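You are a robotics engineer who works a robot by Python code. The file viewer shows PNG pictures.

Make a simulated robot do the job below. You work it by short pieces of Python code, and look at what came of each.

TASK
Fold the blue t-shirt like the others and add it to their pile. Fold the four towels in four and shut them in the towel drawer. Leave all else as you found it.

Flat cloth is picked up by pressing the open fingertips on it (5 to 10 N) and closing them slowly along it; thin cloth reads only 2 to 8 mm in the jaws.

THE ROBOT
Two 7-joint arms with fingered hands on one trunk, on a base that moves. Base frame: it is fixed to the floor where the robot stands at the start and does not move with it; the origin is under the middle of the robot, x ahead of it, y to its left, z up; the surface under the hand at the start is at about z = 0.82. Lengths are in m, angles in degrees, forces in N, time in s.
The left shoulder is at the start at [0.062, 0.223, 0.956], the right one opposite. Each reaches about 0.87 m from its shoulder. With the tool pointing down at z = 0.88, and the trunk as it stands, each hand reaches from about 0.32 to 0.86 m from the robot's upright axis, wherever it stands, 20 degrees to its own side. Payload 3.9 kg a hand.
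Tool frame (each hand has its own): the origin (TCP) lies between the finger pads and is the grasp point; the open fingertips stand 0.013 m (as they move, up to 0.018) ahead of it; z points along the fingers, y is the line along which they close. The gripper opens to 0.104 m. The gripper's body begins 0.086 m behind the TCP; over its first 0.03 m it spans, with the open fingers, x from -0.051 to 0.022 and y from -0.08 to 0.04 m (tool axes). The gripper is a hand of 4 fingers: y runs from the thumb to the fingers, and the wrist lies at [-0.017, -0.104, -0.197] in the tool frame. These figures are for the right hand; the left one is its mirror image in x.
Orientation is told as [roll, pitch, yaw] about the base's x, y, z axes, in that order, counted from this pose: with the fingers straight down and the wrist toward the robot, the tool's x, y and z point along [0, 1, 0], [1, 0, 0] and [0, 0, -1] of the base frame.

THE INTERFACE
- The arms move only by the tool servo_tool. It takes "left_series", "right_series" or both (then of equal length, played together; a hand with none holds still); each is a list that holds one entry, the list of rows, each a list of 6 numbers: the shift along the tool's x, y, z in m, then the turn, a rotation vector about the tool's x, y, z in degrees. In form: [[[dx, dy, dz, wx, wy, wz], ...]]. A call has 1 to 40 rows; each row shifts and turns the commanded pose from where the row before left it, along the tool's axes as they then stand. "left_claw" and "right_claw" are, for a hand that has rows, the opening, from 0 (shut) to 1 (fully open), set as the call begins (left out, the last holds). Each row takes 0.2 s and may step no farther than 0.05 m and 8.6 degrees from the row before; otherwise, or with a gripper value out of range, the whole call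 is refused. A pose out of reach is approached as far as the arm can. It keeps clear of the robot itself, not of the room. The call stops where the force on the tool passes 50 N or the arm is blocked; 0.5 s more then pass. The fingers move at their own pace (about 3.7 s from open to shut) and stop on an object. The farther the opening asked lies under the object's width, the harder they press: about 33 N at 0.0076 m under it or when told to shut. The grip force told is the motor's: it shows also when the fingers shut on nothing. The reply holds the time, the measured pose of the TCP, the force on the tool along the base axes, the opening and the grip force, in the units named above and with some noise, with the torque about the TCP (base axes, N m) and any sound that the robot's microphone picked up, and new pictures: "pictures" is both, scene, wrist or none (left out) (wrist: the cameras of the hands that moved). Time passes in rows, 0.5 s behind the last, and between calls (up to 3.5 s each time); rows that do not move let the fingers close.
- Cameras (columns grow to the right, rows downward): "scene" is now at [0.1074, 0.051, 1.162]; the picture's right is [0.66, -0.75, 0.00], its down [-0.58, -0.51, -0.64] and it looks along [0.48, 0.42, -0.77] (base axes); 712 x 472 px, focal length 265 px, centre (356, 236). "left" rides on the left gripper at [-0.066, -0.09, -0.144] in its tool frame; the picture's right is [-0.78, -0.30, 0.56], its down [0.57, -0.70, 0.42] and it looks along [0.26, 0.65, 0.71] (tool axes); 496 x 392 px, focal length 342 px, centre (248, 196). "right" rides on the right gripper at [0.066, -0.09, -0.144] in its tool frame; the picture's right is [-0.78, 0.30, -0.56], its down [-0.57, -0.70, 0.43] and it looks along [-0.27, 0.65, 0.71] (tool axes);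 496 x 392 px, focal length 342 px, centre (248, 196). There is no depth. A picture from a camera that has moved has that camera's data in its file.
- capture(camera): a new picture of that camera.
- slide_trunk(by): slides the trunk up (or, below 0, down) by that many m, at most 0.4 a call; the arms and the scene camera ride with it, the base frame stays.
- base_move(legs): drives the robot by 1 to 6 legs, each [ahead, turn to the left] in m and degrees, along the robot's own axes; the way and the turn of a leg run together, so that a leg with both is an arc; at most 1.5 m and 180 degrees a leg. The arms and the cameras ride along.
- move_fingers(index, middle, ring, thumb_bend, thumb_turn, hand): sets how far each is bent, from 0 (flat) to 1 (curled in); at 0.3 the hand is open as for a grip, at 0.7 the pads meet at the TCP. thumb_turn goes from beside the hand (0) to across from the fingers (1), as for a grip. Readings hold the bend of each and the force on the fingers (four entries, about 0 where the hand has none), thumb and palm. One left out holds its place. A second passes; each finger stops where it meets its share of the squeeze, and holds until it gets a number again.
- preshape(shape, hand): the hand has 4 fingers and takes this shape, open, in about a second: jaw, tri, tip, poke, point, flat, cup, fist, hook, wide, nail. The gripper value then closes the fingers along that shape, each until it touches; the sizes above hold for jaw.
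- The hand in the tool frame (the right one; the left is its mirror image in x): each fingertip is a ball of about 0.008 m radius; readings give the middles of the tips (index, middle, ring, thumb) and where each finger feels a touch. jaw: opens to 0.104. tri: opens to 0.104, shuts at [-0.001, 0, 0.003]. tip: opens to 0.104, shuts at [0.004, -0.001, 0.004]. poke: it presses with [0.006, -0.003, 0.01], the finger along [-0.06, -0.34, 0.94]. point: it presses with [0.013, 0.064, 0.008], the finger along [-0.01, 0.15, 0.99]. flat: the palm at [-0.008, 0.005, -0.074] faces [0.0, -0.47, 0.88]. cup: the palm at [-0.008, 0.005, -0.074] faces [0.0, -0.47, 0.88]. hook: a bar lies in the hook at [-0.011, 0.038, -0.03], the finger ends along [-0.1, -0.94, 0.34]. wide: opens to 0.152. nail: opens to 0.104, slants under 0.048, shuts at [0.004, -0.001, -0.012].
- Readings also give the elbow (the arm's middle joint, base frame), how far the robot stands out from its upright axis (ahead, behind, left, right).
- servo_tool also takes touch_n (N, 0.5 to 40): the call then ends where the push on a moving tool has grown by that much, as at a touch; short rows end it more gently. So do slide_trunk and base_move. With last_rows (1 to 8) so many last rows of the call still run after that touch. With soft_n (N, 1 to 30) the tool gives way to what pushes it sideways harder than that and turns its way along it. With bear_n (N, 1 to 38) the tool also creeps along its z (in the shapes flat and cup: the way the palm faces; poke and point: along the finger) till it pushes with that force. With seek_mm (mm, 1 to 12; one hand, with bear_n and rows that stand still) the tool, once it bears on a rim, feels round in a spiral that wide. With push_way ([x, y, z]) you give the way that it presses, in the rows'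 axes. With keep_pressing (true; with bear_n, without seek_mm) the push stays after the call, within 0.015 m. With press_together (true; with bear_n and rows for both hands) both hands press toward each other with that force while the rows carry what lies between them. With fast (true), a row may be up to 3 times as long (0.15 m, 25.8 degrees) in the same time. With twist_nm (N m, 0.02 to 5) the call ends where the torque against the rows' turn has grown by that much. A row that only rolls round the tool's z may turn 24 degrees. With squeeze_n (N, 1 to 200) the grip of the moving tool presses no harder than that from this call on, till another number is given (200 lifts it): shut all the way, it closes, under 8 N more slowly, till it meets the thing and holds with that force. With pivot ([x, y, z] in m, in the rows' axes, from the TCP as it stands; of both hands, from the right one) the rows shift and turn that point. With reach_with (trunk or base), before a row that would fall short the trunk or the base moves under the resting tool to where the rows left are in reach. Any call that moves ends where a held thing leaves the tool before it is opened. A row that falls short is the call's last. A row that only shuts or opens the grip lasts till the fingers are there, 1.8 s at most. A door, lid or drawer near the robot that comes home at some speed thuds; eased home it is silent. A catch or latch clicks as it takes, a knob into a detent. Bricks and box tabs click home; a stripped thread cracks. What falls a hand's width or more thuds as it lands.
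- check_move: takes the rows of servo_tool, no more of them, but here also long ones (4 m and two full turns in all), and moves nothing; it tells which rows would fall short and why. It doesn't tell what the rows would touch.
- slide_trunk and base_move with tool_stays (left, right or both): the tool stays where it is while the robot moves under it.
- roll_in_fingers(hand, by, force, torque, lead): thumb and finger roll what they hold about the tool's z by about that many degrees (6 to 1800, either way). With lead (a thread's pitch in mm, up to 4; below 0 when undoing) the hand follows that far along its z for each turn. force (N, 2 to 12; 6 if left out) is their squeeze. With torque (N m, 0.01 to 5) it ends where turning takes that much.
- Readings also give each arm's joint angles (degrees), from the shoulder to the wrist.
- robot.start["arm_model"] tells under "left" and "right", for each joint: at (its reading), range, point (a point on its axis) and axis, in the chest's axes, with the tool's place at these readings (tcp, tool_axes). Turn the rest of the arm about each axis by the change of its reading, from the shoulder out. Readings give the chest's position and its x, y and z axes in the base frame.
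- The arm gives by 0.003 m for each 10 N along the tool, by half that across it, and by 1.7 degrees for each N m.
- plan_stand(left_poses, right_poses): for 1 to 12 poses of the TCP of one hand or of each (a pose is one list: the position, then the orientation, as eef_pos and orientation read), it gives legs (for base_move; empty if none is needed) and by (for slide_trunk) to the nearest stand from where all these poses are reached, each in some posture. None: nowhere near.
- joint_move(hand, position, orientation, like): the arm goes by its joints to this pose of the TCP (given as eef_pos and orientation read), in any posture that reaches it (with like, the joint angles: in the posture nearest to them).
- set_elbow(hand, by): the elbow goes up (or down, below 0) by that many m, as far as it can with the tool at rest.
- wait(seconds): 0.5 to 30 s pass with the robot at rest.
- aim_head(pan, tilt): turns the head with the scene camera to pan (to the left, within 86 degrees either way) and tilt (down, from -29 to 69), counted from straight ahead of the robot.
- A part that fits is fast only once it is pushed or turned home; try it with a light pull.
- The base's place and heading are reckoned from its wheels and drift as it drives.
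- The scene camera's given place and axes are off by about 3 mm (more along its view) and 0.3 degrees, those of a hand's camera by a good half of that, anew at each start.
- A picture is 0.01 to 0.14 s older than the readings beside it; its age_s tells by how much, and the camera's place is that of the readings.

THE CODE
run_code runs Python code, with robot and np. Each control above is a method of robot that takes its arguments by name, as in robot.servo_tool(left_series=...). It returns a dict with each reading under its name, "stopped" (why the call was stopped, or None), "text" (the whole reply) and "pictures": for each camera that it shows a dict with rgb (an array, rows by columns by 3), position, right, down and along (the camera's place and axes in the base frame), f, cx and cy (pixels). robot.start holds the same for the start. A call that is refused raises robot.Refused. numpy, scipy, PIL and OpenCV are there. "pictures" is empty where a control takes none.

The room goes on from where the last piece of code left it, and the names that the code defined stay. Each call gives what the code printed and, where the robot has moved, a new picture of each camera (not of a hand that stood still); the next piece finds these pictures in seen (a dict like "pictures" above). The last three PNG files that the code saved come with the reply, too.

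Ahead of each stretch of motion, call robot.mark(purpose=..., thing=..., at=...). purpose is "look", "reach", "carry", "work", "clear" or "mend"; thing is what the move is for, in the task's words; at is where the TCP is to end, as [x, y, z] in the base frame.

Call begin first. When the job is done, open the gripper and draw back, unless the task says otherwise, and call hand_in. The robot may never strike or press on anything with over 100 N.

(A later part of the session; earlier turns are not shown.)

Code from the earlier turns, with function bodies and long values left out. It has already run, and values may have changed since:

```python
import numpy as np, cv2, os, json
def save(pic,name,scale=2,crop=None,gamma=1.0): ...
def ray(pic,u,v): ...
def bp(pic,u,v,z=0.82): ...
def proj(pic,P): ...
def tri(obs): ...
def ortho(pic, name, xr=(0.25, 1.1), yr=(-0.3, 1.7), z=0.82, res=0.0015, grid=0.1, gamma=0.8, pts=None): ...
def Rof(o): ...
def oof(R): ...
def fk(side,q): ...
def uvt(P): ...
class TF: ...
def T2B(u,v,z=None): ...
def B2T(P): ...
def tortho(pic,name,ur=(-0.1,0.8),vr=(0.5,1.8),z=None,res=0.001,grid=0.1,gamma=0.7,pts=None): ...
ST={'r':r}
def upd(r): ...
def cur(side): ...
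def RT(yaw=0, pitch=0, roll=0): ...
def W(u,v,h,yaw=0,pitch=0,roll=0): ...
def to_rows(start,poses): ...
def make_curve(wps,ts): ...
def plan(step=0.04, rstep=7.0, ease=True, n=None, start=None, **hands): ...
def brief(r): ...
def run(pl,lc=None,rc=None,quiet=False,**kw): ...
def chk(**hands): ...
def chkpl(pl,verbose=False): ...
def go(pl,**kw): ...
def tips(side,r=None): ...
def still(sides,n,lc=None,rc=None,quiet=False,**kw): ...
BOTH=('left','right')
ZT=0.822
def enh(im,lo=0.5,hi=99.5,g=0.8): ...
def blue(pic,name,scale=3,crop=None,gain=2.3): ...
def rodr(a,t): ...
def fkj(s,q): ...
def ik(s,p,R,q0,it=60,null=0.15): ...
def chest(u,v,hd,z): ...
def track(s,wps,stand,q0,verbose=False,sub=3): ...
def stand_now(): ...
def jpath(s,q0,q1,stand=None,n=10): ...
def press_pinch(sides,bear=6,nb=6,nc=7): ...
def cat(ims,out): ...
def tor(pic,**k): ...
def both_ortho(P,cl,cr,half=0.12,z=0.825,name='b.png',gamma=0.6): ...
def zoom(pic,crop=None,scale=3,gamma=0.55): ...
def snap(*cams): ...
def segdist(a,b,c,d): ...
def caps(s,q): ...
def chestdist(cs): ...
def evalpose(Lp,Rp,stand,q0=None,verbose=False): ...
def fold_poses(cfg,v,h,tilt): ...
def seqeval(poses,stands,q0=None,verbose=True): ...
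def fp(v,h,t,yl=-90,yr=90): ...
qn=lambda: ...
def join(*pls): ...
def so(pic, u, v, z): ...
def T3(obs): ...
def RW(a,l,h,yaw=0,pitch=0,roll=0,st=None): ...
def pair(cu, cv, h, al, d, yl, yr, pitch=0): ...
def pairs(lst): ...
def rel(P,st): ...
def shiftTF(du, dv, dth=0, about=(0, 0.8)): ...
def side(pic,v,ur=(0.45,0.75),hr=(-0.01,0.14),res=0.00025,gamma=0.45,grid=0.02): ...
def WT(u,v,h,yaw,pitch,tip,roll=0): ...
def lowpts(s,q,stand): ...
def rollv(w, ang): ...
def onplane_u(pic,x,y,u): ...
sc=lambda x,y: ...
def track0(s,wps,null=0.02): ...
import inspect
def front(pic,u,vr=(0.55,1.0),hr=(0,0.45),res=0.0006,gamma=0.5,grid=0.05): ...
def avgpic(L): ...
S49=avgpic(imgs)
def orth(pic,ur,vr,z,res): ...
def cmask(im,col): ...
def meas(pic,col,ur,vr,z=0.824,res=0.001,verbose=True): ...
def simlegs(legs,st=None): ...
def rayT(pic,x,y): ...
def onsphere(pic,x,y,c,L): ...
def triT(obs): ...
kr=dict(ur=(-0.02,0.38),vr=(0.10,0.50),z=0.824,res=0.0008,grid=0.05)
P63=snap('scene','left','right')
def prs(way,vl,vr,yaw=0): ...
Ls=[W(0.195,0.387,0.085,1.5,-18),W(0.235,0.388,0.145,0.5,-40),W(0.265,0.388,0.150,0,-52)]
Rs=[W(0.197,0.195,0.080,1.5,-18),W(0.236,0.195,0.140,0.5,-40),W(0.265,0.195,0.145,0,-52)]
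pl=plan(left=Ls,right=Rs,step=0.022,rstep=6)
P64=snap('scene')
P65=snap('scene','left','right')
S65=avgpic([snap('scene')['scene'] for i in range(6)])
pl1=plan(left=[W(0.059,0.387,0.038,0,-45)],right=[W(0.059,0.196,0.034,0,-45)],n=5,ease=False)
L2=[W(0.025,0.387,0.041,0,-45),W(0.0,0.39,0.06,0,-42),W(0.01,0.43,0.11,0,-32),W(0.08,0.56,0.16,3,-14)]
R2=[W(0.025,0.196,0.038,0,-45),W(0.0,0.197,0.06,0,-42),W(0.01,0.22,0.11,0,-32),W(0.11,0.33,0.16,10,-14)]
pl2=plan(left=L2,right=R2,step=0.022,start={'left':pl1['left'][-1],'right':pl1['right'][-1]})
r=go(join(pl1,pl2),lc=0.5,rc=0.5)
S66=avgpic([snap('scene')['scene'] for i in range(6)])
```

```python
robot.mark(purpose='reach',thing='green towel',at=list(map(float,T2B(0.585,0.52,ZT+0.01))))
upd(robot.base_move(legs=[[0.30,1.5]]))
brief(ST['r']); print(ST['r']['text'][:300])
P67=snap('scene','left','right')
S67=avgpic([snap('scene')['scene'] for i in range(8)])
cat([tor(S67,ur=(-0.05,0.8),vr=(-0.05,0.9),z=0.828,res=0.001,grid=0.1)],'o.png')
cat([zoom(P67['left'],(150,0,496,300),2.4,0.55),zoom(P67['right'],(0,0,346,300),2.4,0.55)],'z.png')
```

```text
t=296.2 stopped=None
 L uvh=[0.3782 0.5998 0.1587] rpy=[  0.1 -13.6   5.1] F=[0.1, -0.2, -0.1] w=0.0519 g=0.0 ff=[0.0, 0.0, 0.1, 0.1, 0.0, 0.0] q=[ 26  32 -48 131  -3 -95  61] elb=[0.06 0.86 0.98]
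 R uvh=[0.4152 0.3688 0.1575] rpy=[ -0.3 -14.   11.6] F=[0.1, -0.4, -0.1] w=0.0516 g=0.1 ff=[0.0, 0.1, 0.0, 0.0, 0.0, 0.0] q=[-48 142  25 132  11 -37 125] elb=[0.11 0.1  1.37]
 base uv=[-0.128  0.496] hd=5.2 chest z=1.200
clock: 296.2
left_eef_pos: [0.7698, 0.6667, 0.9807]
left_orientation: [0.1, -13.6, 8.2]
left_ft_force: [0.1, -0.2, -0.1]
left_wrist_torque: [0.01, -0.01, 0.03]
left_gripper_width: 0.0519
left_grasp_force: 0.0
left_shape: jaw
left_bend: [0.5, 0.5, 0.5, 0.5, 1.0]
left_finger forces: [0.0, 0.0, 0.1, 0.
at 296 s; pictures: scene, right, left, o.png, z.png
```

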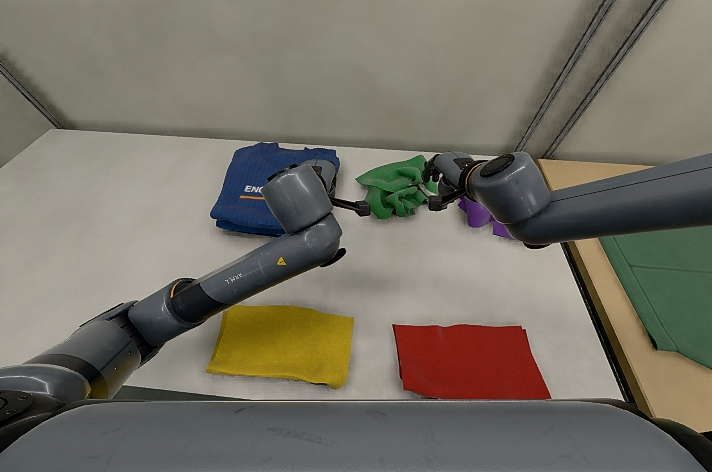

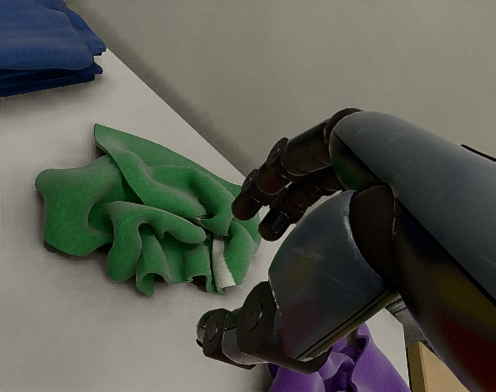

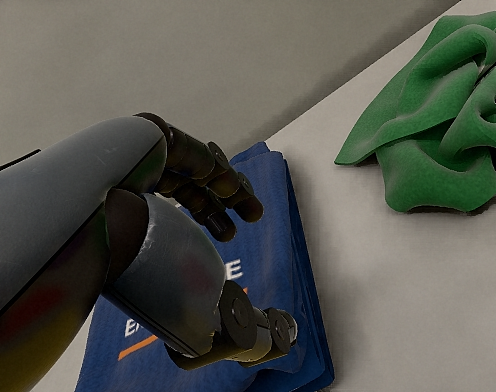

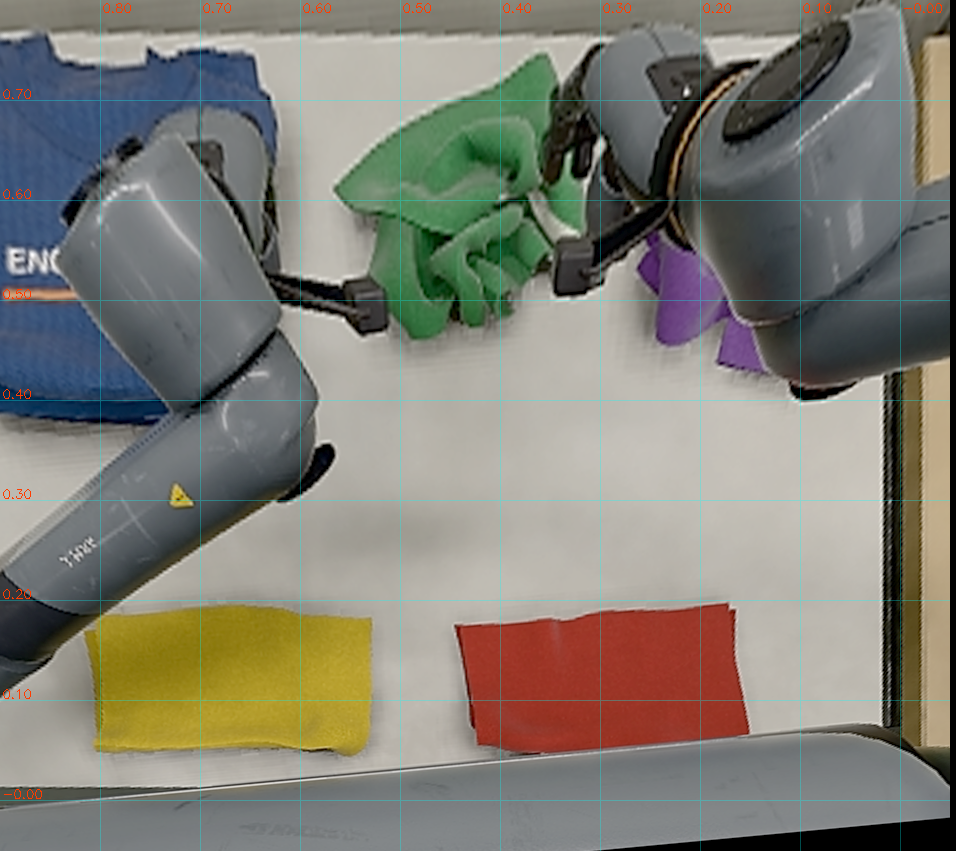

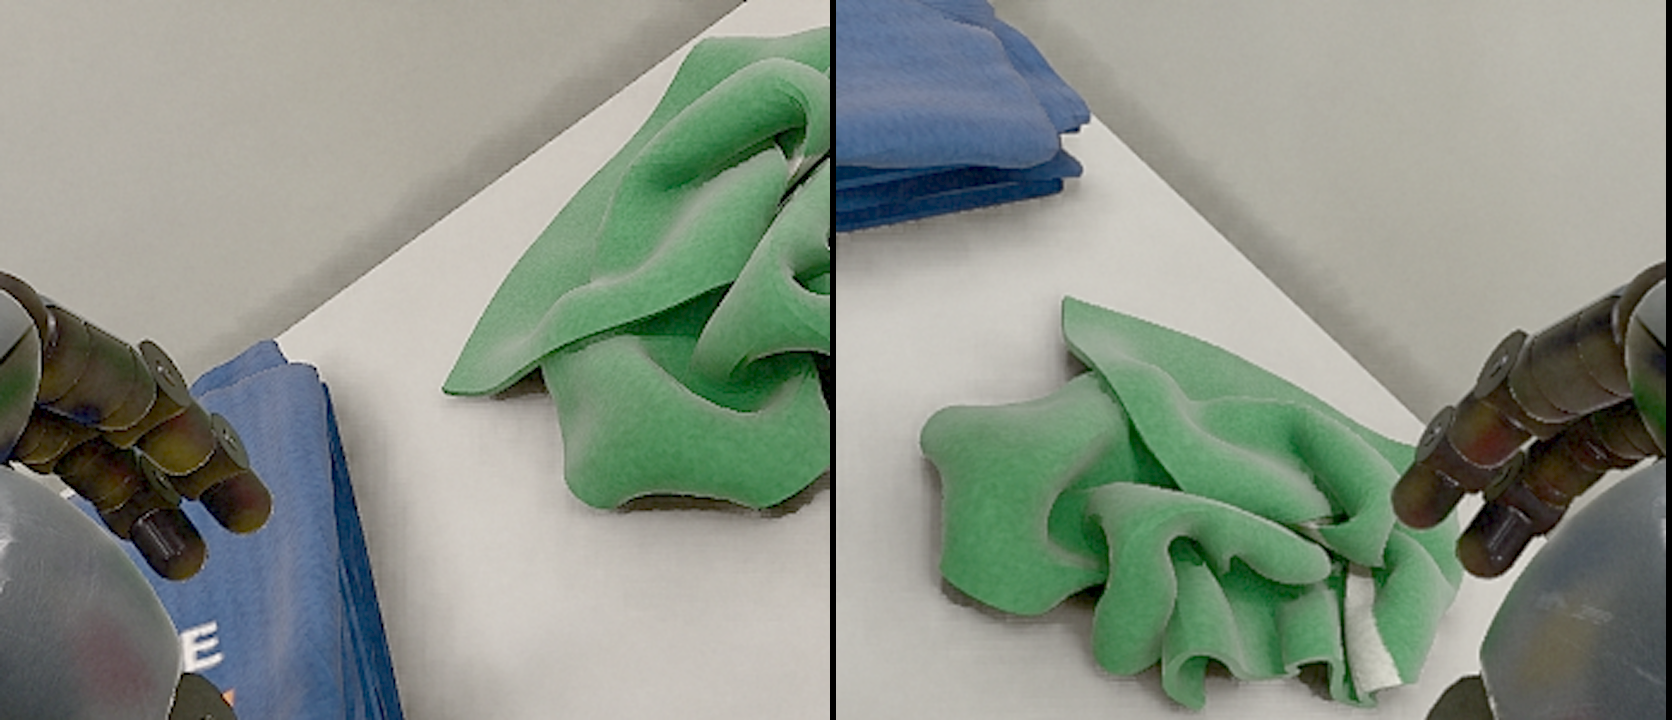

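```python
R67=avgpic([snap('right')['right'] for i in range(6)]); L67=avgpic([snap('left')['left'] for i in range(6)])
cat([zoom(R67,(20,105,280,310),5.5,0.55)],'z.png')
cat([zoom(L67,(320,0,496,225),4.5,0.55)],'z2.png')
cat([zoom(S67,(345,145,455,230),11,0.7)],'z3.png')
```

```text
at 296 s; pictures: z.png, z2.png, z3.png
```

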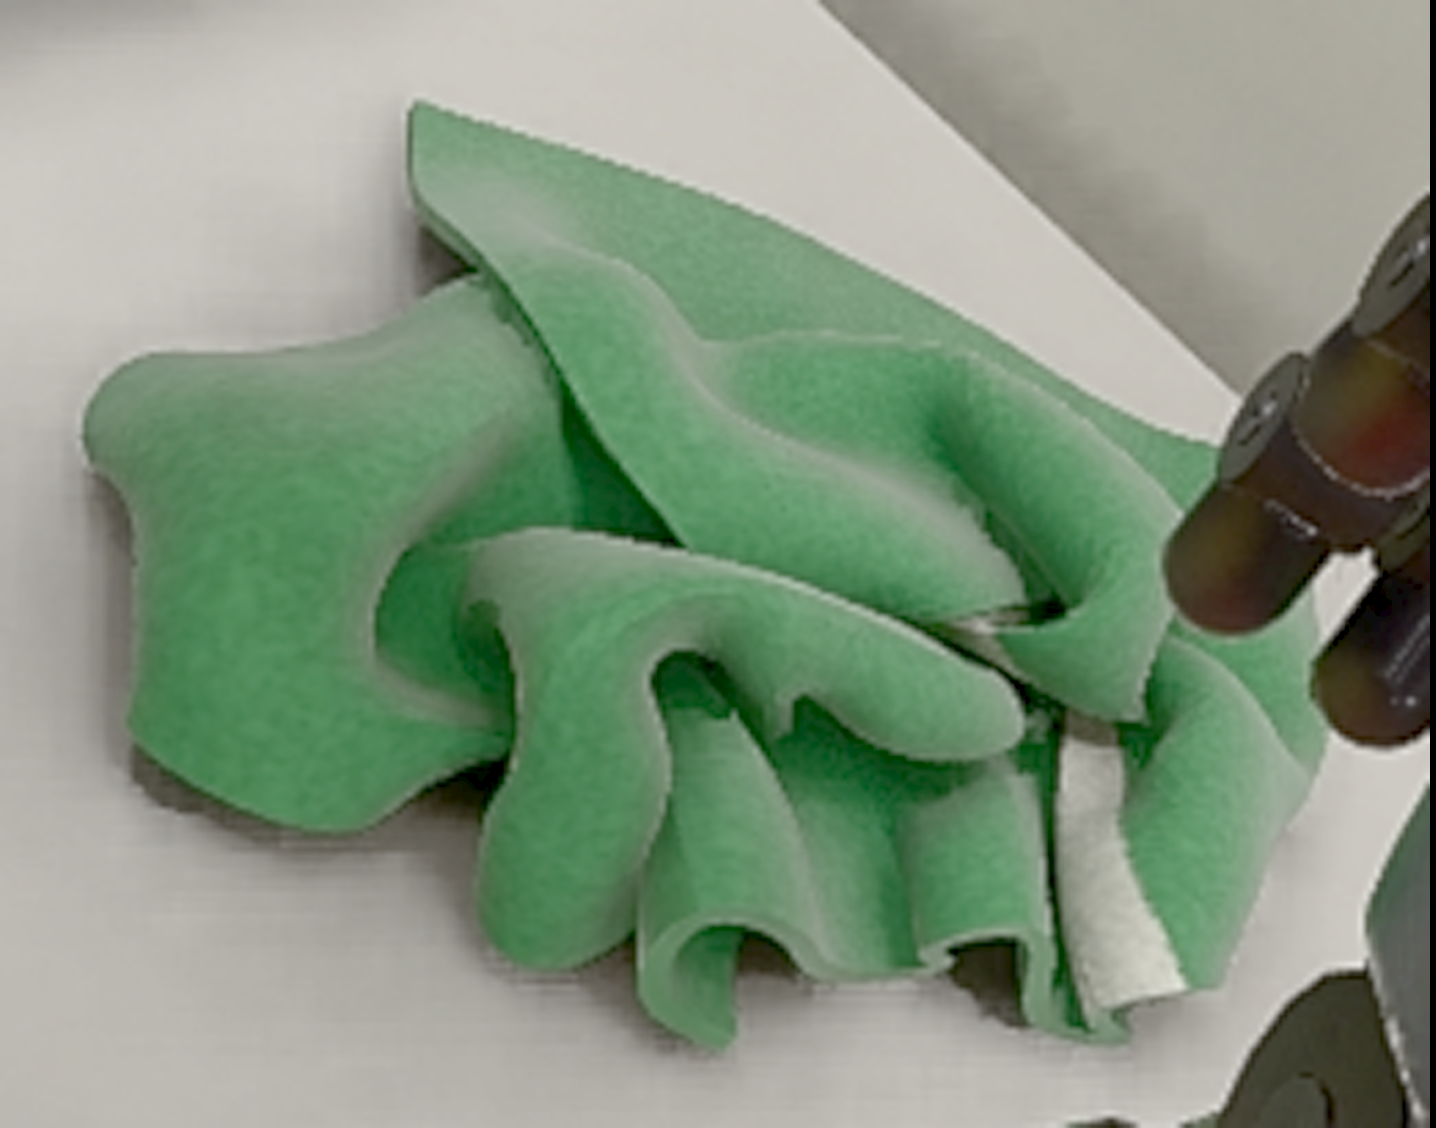

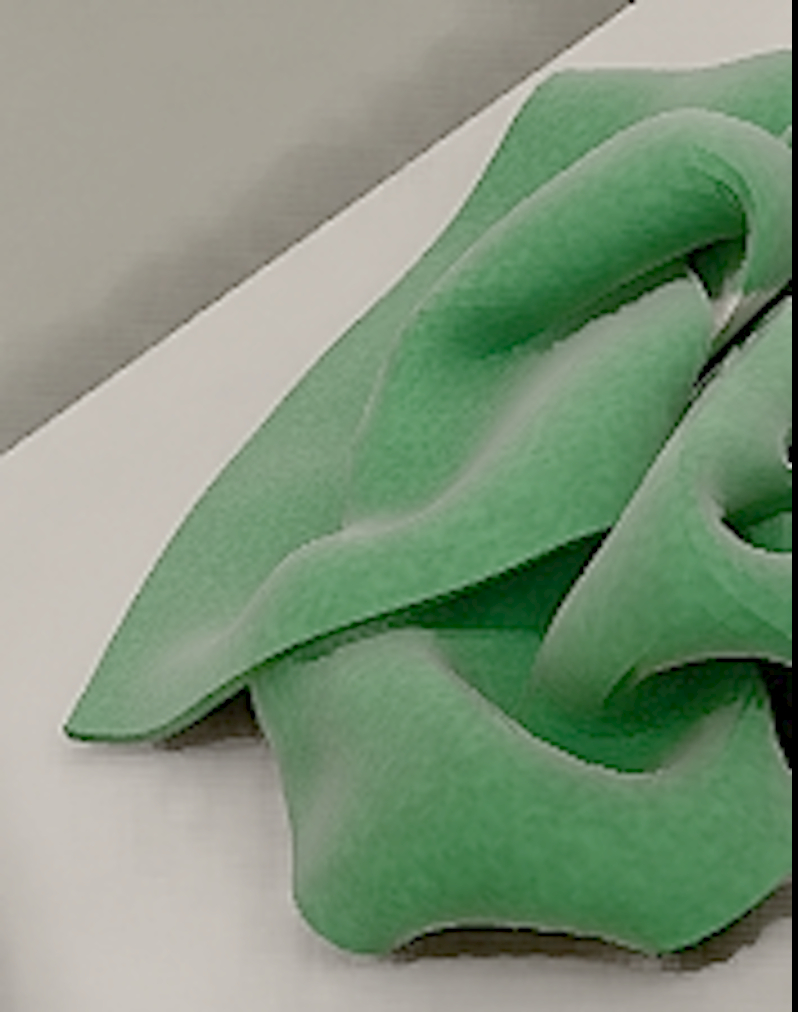

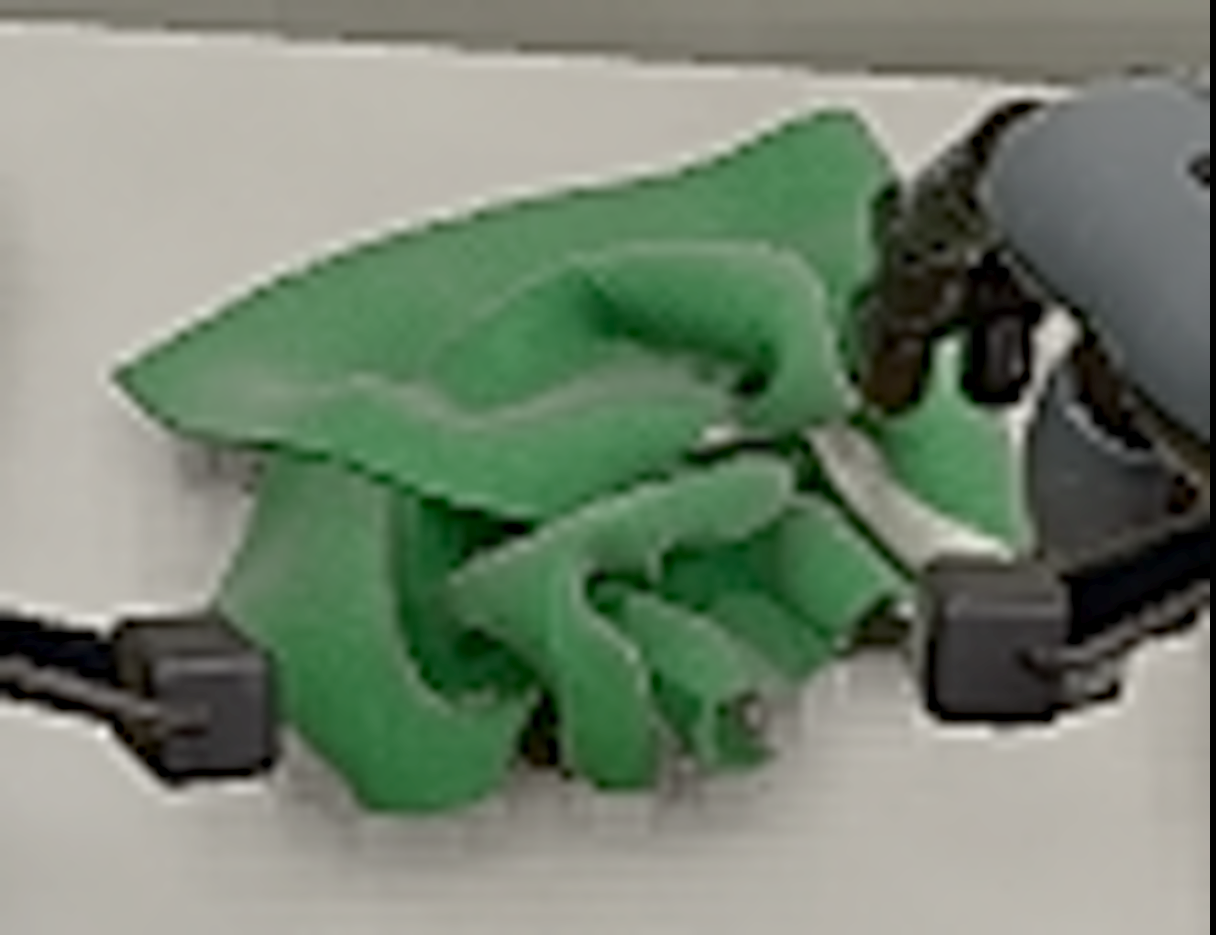

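```python
A=triT([(L67,320+66/4.5,732/4.5),(R67,20+415/5.5,105+102/5.5),(S67,345+112/11,145+376/11)]); print('A',A)
Bq=triT([(L67,320+545/4.5,74/4.5),(S67,345+845/11,145+112/11),(S49,395+453/7,130+78/7)][:2]); print('B',Bq)
for nm,pic,x,y in [('B left',L67,320+545/4.5,74/4.5),('B scene',S67,345+845/11,145+112/11)]:
    p,d=rayT(pic,x,y); print(nm,[(p+d*(h-p[2])/d[2]).round(3).tolist() for h in (0.003,0.015,0.03)])
print('ridge top',triT([(L67,320+690/4.5,110/4.5),(S67,345+780/11,145+248/11)]))
print('edge/lobe',triT([(L67,320+255/4.5,672/4.5),(R67,20+485/5.5,105+275/5.5),(S67,345+280/11,145+447/11)]))
print('arch',triT([(L67,320+345/4.5,528/4.5),(R67,20+700/5.5,105+345/5.5)]))
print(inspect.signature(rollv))
def tiltv(pose,deg):
    # turn the tool about the table's v axis: deg>0 swings the fingertips forward (+u)
    from scipy.spatial.transform import Rotation as Ro
    ev=np.array(T2B(0,1,0))-np.array(T2B(0,0,0))
    return (pose[0],Ro.from_rotvec(-np.radians(deg)*ev).as_matrix()@pose[1])
print(np.round(tiltv(W(0,0,0,0,0),40)[1]-W(0,0,0,0,-40)[1],3).max())
s0=stand_now()
for cz in (1.2,1.1,1.05):
    st=(s0[0],s0[1],s0[2],cz); print(cz)
    ps=[(W(0.62,0.525,0.16,-65,0),W(0.695,0.36,0.16,10,0)),(W(0.62,0.525,0.01,-65,0),W(0.695,0.36,0.01,10,0)),
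        (tiltv(W(0.62,0.53,0.3,-80,0),30),tiltv(W(0.62,0.34,0.3,-10,0),30)),(tiltv(W(0.66,0.53,0.52,-85,0),55),tiltv(W(0.66,0.34,0.52,-15,0),55)),
        (tiltv(W(0.45,0.53,0.22,-85,0),30),tiltv(W(0.45,0.34,0.22,-15,0),30)),(W(0.65,0.53,0.015,-100,0),W(0.65,0.34,0.015,-25,0))]
    seqeval(ps,[st]*len(ps))
```

```text
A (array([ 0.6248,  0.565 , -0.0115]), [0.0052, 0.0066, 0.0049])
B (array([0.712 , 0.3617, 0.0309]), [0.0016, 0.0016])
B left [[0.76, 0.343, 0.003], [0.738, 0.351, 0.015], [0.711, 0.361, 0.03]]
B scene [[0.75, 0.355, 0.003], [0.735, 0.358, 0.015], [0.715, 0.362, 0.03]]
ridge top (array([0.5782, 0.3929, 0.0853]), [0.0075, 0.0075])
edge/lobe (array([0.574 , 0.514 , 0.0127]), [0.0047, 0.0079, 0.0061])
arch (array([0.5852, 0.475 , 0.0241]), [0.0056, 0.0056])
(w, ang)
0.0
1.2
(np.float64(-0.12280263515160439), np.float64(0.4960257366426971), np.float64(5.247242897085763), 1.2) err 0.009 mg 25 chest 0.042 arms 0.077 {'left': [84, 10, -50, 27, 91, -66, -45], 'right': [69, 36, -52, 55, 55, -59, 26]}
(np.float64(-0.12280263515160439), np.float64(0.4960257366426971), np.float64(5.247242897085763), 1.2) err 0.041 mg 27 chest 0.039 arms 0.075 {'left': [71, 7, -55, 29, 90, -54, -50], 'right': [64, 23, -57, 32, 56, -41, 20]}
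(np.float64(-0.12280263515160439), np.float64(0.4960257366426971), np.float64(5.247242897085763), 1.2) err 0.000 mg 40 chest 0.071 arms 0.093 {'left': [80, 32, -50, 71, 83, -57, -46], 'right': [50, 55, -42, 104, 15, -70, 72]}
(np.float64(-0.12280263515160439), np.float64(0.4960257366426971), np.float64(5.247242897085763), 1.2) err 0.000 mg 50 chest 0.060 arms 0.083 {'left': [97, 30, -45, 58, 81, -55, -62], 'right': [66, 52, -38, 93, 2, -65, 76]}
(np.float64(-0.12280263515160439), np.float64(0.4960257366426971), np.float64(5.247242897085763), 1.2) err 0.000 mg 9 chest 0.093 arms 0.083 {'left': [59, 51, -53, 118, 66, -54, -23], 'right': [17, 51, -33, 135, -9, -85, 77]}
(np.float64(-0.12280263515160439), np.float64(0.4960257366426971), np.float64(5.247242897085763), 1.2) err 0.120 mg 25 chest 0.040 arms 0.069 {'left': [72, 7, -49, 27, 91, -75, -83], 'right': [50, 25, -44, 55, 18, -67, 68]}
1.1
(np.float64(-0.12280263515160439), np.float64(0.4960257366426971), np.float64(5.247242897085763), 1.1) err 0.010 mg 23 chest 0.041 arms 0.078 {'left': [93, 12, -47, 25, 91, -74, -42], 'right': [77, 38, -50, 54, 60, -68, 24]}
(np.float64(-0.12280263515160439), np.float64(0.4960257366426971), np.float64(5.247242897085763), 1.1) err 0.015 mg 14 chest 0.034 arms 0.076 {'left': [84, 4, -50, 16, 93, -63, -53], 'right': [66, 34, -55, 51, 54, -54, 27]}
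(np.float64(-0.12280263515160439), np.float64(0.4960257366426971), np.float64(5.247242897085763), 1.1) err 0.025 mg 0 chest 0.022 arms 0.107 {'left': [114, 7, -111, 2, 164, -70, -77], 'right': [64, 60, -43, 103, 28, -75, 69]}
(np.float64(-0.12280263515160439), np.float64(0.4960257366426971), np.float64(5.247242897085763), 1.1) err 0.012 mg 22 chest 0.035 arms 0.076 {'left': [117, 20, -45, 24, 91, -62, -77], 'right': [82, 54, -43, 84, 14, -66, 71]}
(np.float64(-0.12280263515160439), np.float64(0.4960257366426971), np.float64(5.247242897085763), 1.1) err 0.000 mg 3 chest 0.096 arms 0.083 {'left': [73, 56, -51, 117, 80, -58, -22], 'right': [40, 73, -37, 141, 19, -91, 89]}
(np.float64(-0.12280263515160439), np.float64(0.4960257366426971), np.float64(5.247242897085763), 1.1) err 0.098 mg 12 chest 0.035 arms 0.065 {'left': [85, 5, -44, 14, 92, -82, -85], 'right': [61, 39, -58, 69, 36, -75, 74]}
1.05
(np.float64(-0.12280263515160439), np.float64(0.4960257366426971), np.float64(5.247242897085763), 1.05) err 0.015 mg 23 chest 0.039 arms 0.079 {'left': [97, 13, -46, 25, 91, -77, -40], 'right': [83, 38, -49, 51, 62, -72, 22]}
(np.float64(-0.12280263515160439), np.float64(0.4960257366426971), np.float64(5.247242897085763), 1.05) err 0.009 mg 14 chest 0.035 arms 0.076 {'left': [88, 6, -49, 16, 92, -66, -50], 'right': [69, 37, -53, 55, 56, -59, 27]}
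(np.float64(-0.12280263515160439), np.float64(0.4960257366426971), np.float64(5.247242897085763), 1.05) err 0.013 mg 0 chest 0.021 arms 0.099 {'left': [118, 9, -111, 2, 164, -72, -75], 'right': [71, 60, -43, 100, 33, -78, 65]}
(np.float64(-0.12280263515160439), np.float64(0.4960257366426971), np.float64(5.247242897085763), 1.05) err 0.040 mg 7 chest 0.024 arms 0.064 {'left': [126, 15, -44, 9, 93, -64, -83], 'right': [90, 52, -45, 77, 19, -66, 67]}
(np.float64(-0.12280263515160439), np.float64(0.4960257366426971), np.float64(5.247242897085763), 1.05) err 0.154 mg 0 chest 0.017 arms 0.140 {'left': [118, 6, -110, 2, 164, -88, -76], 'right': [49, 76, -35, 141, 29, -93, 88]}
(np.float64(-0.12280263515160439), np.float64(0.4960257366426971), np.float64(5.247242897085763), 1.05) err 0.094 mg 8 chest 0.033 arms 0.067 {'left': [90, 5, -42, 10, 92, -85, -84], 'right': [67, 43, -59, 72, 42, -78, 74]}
at 296 s; pictures: none, as the robot has not moved
```

```python
Ls=[W(0.50,0.57,0.17,-5,-6),W(0.585,0.552,0.16,-15,-1)]
Rs=[W(0.57,0.36,0.175,6,-7),W(0.69,0.358,0.175,3,-2)]
pl=plan(left=Ls,right=Rs,step=0.035)
print(chkpl(pl))
r=go(pl)
upd(robot.slide_trunk(by=-0.09)); brief(ST['r'])
P68=snap('scene','left','right')
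R68=avgpic([snap('right')['right'] for i in range(4)]); L68=avgpic([snap('left')['left'] for i in range(4)])
cat([zoom(L68,(170,60,496,392),2.4,0.55),zoom(R68,(0,60,326,392),2.4,0.55)],'z.png')
kg=dict(ur=(0.48,0.80),vr=(0.28,0.62),z=0.826,res=0.0006,grid=0.05)
cat([tor(L68,**kg),tor(R68,**kg)],'o.png')
```

```text
right hand would fall short: row 5, 6, 7, 8, 9, 10 (row 5: joint 1, 2 at its end (1 is at the shoulder); short by 0.029 m and 2.0 degrees; another posture of the arm reaches the last pose; with reach_with the robot looks for a place from which the rows are in reach)
False
right hand would fall short: row 5, 6, 7, 8, 9, 10 (row 5: joint 1, 2 at its end (1 is at the shoulder); short by 0.029 m and 2.0 degrees; another posture of the arm reaches the last pose; with reach_with the robot looks for a place from which the rows are in reach)
Traceback (most recent call last):
  File "code117", line 5, in <module>
    r=go(pl)
  File "code13", line 11, in go
    if not chkpl(pl): raise RuntimeError('path falls short')
                      ^^^^^^^^^^^^^^^^^^^^^^^^^^^^^^^^^^^^^^
RuntimeError: path falls short
at 296 s; pictures: scene
```

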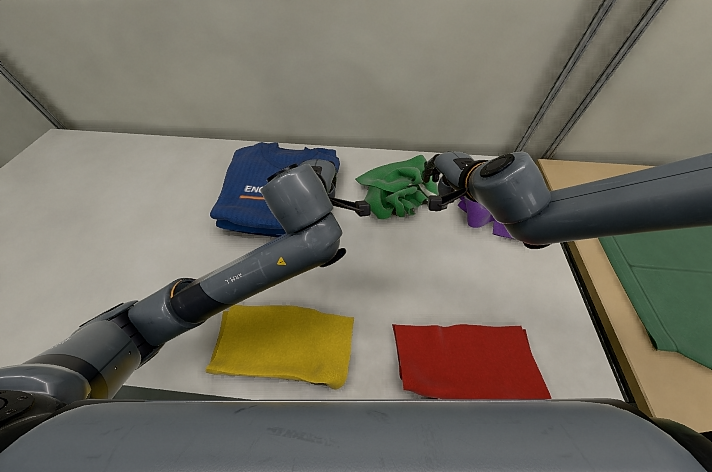

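```python
upd(robot.set_elbow(hand='right',by=-0.30)); brief(ST['r'])
pl=plan(left=Ls,right=Rs,step=0.035)
print(chkpl(pl))
```

```text
t=297.3 stopped=None
 L uvh=[0.3755 0.5994 0.1597] rpy=[  0.2 -13.8   5.1] F=[0.3, 0.4, -0.2] w=0.0519 g=0.0 ff=[0.0, 0.1, 0.0, 0.1, 0.0, 0.0] q=[ 26  32 -48 131  -3 -95  61] elb=[0.06 0.86 0.98]
 R uvh=[0.4127 0.3687 0.1585] rpy=[ -0.2 -14.1  11.7] F=[-0.2, -0.4, -0.3] w=0.0516 g=0.1 ff=[0.1, 0.0, 0.0, 0.0, 0.1, 0.0] q=[-62 135  39 132  16 -41 113] elb=[0.11 0.07 1.33]
 base uv=[-0.128  0.496] hd=5.2 chest z=1.200
  | right hand out of reach, approached as far as the arm can: row 1
right hand would fall short: row 5, 6, 7, 8, 9, 10 (row 5: joint 1, 2 at its end (1 is at the shoulder); short by 0.031 m and 2.0 degrees; another posture of the arm reaches the last pose; with reach_with the robot looks for a place from which the rows are in reach)
False
at 297 s; pictures: scene
```

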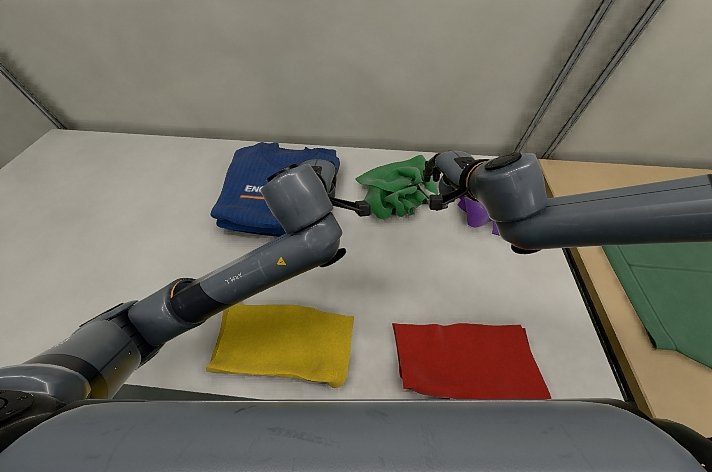

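```python
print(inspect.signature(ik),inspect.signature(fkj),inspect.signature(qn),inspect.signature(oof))
q0=np.array(ST['r']['right_joint angles']); print(q0)
out=fkj('right',q0); print(type(out),[np.shape(o) for o in out] if isinstance(out,tuple) else np.shape(out))
print(evalpose(W(0.5,0.57,0.17,-5,-6),W(0.60,0.33,0.2,3,-4),stand_now(),verbose=True))
```

```text
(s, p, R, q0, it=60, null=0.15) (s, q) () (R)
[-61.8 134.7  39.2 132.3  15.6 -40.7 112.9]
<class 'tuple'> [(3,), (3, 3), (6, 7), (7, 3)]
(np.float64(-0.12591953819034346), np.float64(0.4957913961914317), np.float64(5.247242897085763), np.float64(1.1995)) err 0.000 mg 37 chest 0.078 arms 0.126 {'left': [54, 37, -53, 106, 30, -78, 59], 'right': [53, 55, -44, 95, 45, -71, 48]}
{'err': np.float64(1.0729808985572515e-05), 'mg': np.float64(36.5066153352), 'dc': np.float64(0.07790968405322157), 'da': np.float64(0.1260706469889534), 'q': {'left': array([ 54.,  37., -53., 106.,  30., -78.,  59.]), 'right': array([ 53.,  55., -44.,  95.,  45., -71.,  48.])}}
at 297 s; pictures: none, as the robot has not moved
```

```python
r=ST['r']; Cp=np.array(r['chest position']); Ca=np.array(r['chest axes']).T
def fkT(s,q):
    p,R,J,pts=fkj(s,np.array(q,float))
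    P=np.array(B2T(Cp+Ca@p)); P[2]-=ZT
    Q=np.array([B2T(Cp+Ca@x) for x in pts]); Q[:,2]-=ZT
    return P,Ca@R,Q
print(fkT('right',q0)[0])
for q1 in ([53,55,-44,95,45,-71,48],[30,80,-30,110,35,-55,65]):
    q1=np.array(q1,float); print(q1)
    for t in np.linspace(0,1,11):
        P,R,Q=fkT('right',q0+(q1-q0)*t); print(round(t,1),P.round(3),'elb',Q[3].round(2),'wr',Q[5].round(2))
```

```text
[-0.26388548  0.09471555  0.66771598]
[ 53.  55. -44.  95.  45. -71.  48.]
0.0 [-0.264  0.095  0.668] elb [-0.21  0.15  0.56] wr [-0.43  0.05  0.81]
0.1 [0.109 0.537 0.463] elb [0.   0.04 0.22] wr [0.09 0.33 0.38]
0.2 [-0.332  0.419  0.187] elb [-0.23  0.48  0.28] wr [-0.38  0.4  -0.03]
0.3 [-0.199  0.849  0.401] elb [0.12 0.43 0.22] wr [-0.03  0.71  0.34]
0.4 [0.106 0.092 0.461] elb [-0.05  0.    0.4 ] wr [0.2  0.23 0.32]
0.5 [0.768 0.336 0.306] elb [0.26 0.27 0.49] wr [0.59 0.36 0.44]
0.6 [0.187 0.375 0.323] elb [0.01 0.53 0.24] wr [0.06 0.19 0.31]
0.7 [-0.056  0.438  1.131] elb [0.06 0.38 0.63] wr [-0.03  0.53  0.93]
0.8 [-0.234  0.012  0.763] elb [-0.07  0.01  0.49] wr [-0.39  0.07  0.62]
0.9 [-0.447  0.485  0.215] elb [-0.23  0.36  0.63] wr [-0.32  0.57  0.37]
1.0 [-0.244  0.761 -0.003] elb [-0.11  0.53  0.27] wr [-0.32  0.81  0.2 ]
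[ 30.  80. -30. 110.  35. -55.  65.]
0.0 [-0.264  0.095  0.668] elb [-0.21  0.15  0.56] wr [-0.43  0.05  0.81]
0.1 [ 0.19  -0.015  0.306] elb [0.14 0.3  0.19] wr [0.28 0.13 0.45]
0.2 [0.412 0.431 0.384] elb [-0.11  0.55  0.46] wr [0.24 0.54 0.47]
0.3 [-0.09   1.012  0.13 ] elb [-0.11  0.57  0.36] wr [-0.06  0.92  0.33]
0.4 [0.013 0.203 0.113] elb [-0.02  0.39  0.11] wr [-0.14  0.09  0.23]
0.5 [-0.043  0.49   0.547] elb [0.02 0.34 0.7 ] wr [-0.02  0.69  0.65]
0.6 [ 0.237 -0.343  0.264] elb [-0.11  0.    0.32] wr [ 0.05 -0.3   0.39]
0.7 [-0.271  0.481  0.539] elb [-0.02  0.    0.42] wr [-0.16  0.32  0.44]
0.8 [0.175 0.201 0.927] elb [0.15 0.24 0.59] wr [0.03 0.37 0.89]
0.9 [-0.333  0.223  0.28 ] elb [-0.26  0.35  0.26] wr [-0.52  0.14  0.37]
1.0 [-0.226  0.259  0.193] elb [0.01 0.56 0.32] wr [-0.07  0.22  0.35]
at 297 s; pictures: none, as the robot has not moved
```

```python
def fkT(s,q):
    r=ST['r']; Cp=np.array(r['chest position']); Ca=np.array(r['chest axes']).T
    p,R,J,pts=fkj(s,np.radians(np.array(q,float)))
    P=np.array(B2T(Cp+Ca@p)); P[2]-=ZT
    Q=np.array([B2T(Cp+Ca@x) for x in pts]); Q[:,2]-=ZT
    return P,Ca@R,Q
print(fkT('right',q0)[0])
for q1 in ([53,55,-44,95,45,-71,48],[30,80,-30,110,35,-55,65]):
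    q1=np.array(q1,float); print(q1)
    for t in np.linspace(0,1,11):
        P,R,Q=fkT('right',q0+(q1-q0)*t); print(round(t,1),P.round(3),'elb',Q[3].round(2),'wr',Q[5].round(2))
```

```text
[0.41210873 0.36878782 0.15819615]
[ 53.  55. -44.  95.  45. -71.  48.]
0.0 [0.412 0.369 0.158] elb [0.11 0.07 0.51] wr [0.27 0.32 0.32]
0.1 [0.468 0.275 0.214] elb [0.07 0.05 0.51] wr [0.3  0.27 0.36]
0.2 [0.496 0.186 0.261] elb [0.04 0.03 0.5 ] wr [0.32 0.21 0.39]
0.3 [0.505 0.111 0.288] elb [0.02 0.01 0.47] wr [0.33 0.16 0.41]
0.4 [0.508 0.059 0.29 ] elb [ 0.01 -0.    0.44] wr [0.33 0.13 0.41]
0.5 [0.513 0.035 0.272] elb [ 0.01 -0.01  0.4 ] wr [0.35 0.1  0.41]
0.6 [0.527 0.043 0.243] elb [ 0.04 -0.    0.36] wr [0.37 0.1  0.39]
0.7 [0.549 0.084 0.215] elb [0.07 0.01 0.33] wr [0.4  0.12 0.38]
0.8 [0.573 0.151 0.196] elb [0.11 0.04 0.31] wr [0.43 0.16 0.37]
0.9 [0.592 0.237 0.191] elb [0.16 0.07 0.3 ] wr [0.46 0.23 0.37]
1.0 [0.6   0.332 0.2  ] elb [0.2  0.11 0.31] wr [0.48 0.31 0.39]
[ 30.  80. -30. 110.  35. -55.  65.]
0.0 [0.412 0.369 0.158] elb [0.11 0.07 0.51] wr [0.27 0.32 0.32]
0.1 [0.452 0.305 0.197] elb [0.08 0.06 0.52] wr [0.29 0.29 0.35]
0.2 [0.479 0.245 0.234] elb [0.06 0.04 0.51] wr [0.3  0.25 0.37]
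0.3 [0.494 0.191 0.264] elb [0.04 0.03 0.5 ] wr [0.31 0.21 0.39]
0.4 [0.503 0.146 0.283] elb [0.02 0.02 0.48] wr [0.32 0.18 0.41]
0.5 [0.509 0.112 0.291] elb [0.01 0.01 0.46] wr [0.33 0.16 0.41]
0.6 [0.515 0.093 0.289] elb [ 0.02 -0.    0.43] wr [0.34 0.14 0.41]
0.7 [0.525 0.089 0.28 ] elb [ 0.02 -0.    0.41] wr [0.35 0.13 0.41]
0.8 [0.539 0.102 0.268] elb [ 0.04 -0.    0.38] wr [0.36 0.13 0.4 ]
0.9 [0.556 0.13  0.257] elb [0.07 0.01 0.36] wr [0.38 0.15 0.4 ]
1.0 [0.573 0.173 0.249] elb [0.09 0.02 0.35] wr [0.4  0.18 0.4 ]
at 297 s; pictures: none, as the robot has not moved
```

```python
tp=W(0.58,0.30,0.20,3,-4)
e=evalpose(W(0.5,0.57,0.17,-5,-6),tp,stand_now()); like=[float(x) for x in e['q']['right']]; print(like, oof(tp[1]))
try:
    upd(robot.joint_move(hand='right',position=[float(x) for x in tp[0]],orientation=[float(x) for x in oof(tp[1])],like=like)); brief(ST['r'])
except robot.Refused as ex: print('refused',ex)
```

```text
[48.0, 61.0, -42.0, 101.0, 47.0, -70.0, 48.0] [-3.97569335e-16 -4.00000000e+00  6.05275710e+00]
t=301.2 stopped=None
 L uvh=[0.3748 0.599  0.1605] rpy=[  0.2 -13.9   5.1] F=[0.0, 0.6, -0.3] w=0.0519 g=0.0 ff=[0.0, 0.0, 0.0, 0.0, 0.0, 0.0] q=[ 26  32 -48 131  -3 -95  61] elb=[0.06 0.86 0.98]
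 R uvh=[0.58   0.3    0.2002] rpy=[-0.1 -4.1  2.8] F=[-0.5, -0.7, -0.1] w=0.0516 g=0.1 ff=[0.1, 0.0, 0.0, 0.0, 0.0, 0.1] q=[ 47  60 -39 101  46 -71  47] elb=[0.18 0.09 1.13]
 base uv=[-0.128  0.496] hd=5.2 chest z=1.201
at 301 s; pictures: scene, right
```

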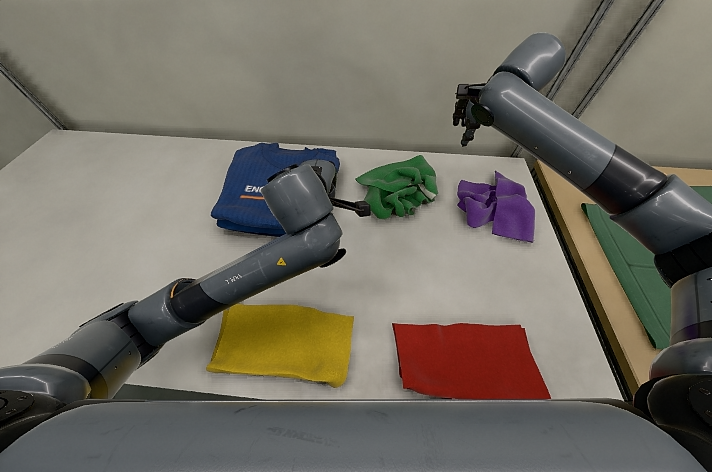

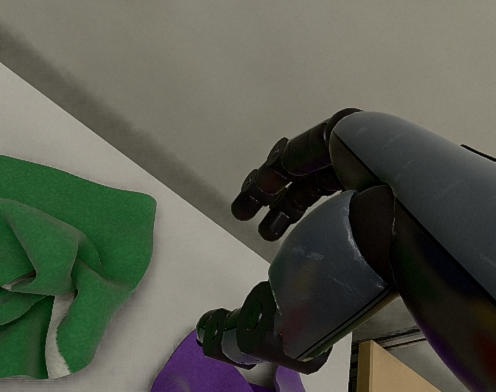

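```python
R68a=avgpic([snap('right')['right'] for i in range(4)])
Ls=[W(0.50,0.57,0.17,-5,-6),W(0.585,0.552,0.16,-15,-1)]
Rs=[W(0.635,0.335,0.19,3,-3),W(0.69,0.358,0.175,3,-2)]
pl=plan(left=Ls,right=Rs,step=0.035)
r=go(pl,quiet=True)
upd(robot.slide_trunk(by=-0.09)); brief(ST['r'])
P68=snap('scene','left','right')
R68=avgpic([snap('right')['right'] for i in range(4)]); L68=avgpic([snap('left')['left'] for i in range(4)])
cat([zoom(L68,(170,60,496,392),2.4,0.55),zoom(R68,(0,60,326,392),2.4,0.55)],'z.png')
kg=dict(ur=(0.48,0.80),vr=(0.28,0.62),z=0.826,res=0.0007,grid=0.05)
cat([tor(L68,**kg),tor(R68,**kg),tor(R68a,**kg)],'o.png')
```

```text
t=305.0 stopped=None
 L uvh=[0.5848 0.5519 0.0702] rpy=[  0.   -1.1 -15.2] F=[-0.1, 0.3, 0.0] w=0.0519 g=0.0 ff=[0.0, 0.0, 0.0, 0.1, 0.1, 0.0] q=[ 59  18 -41  75  34 -73  30] elb=[0.2  0.77 0.99]
 R uvh=[0.6892 0.3579 0.0859] rpy=[ 0.  -1.9  3.1] F=[-0.5, -0.5, 0.1] w=0.0516 g=0.1 ff=[0.1, 0.1, 0.1, 0.1, 0.0, 0.0] q=[ 67  37 -50  60  47 -63  37] elb=[0.26 0.21 1.06]
 base uv=[-0.128  0.496] hd=5.2 chest z=1.110
at 305 s; pictures: scene, right, left, z.png, o.png
```

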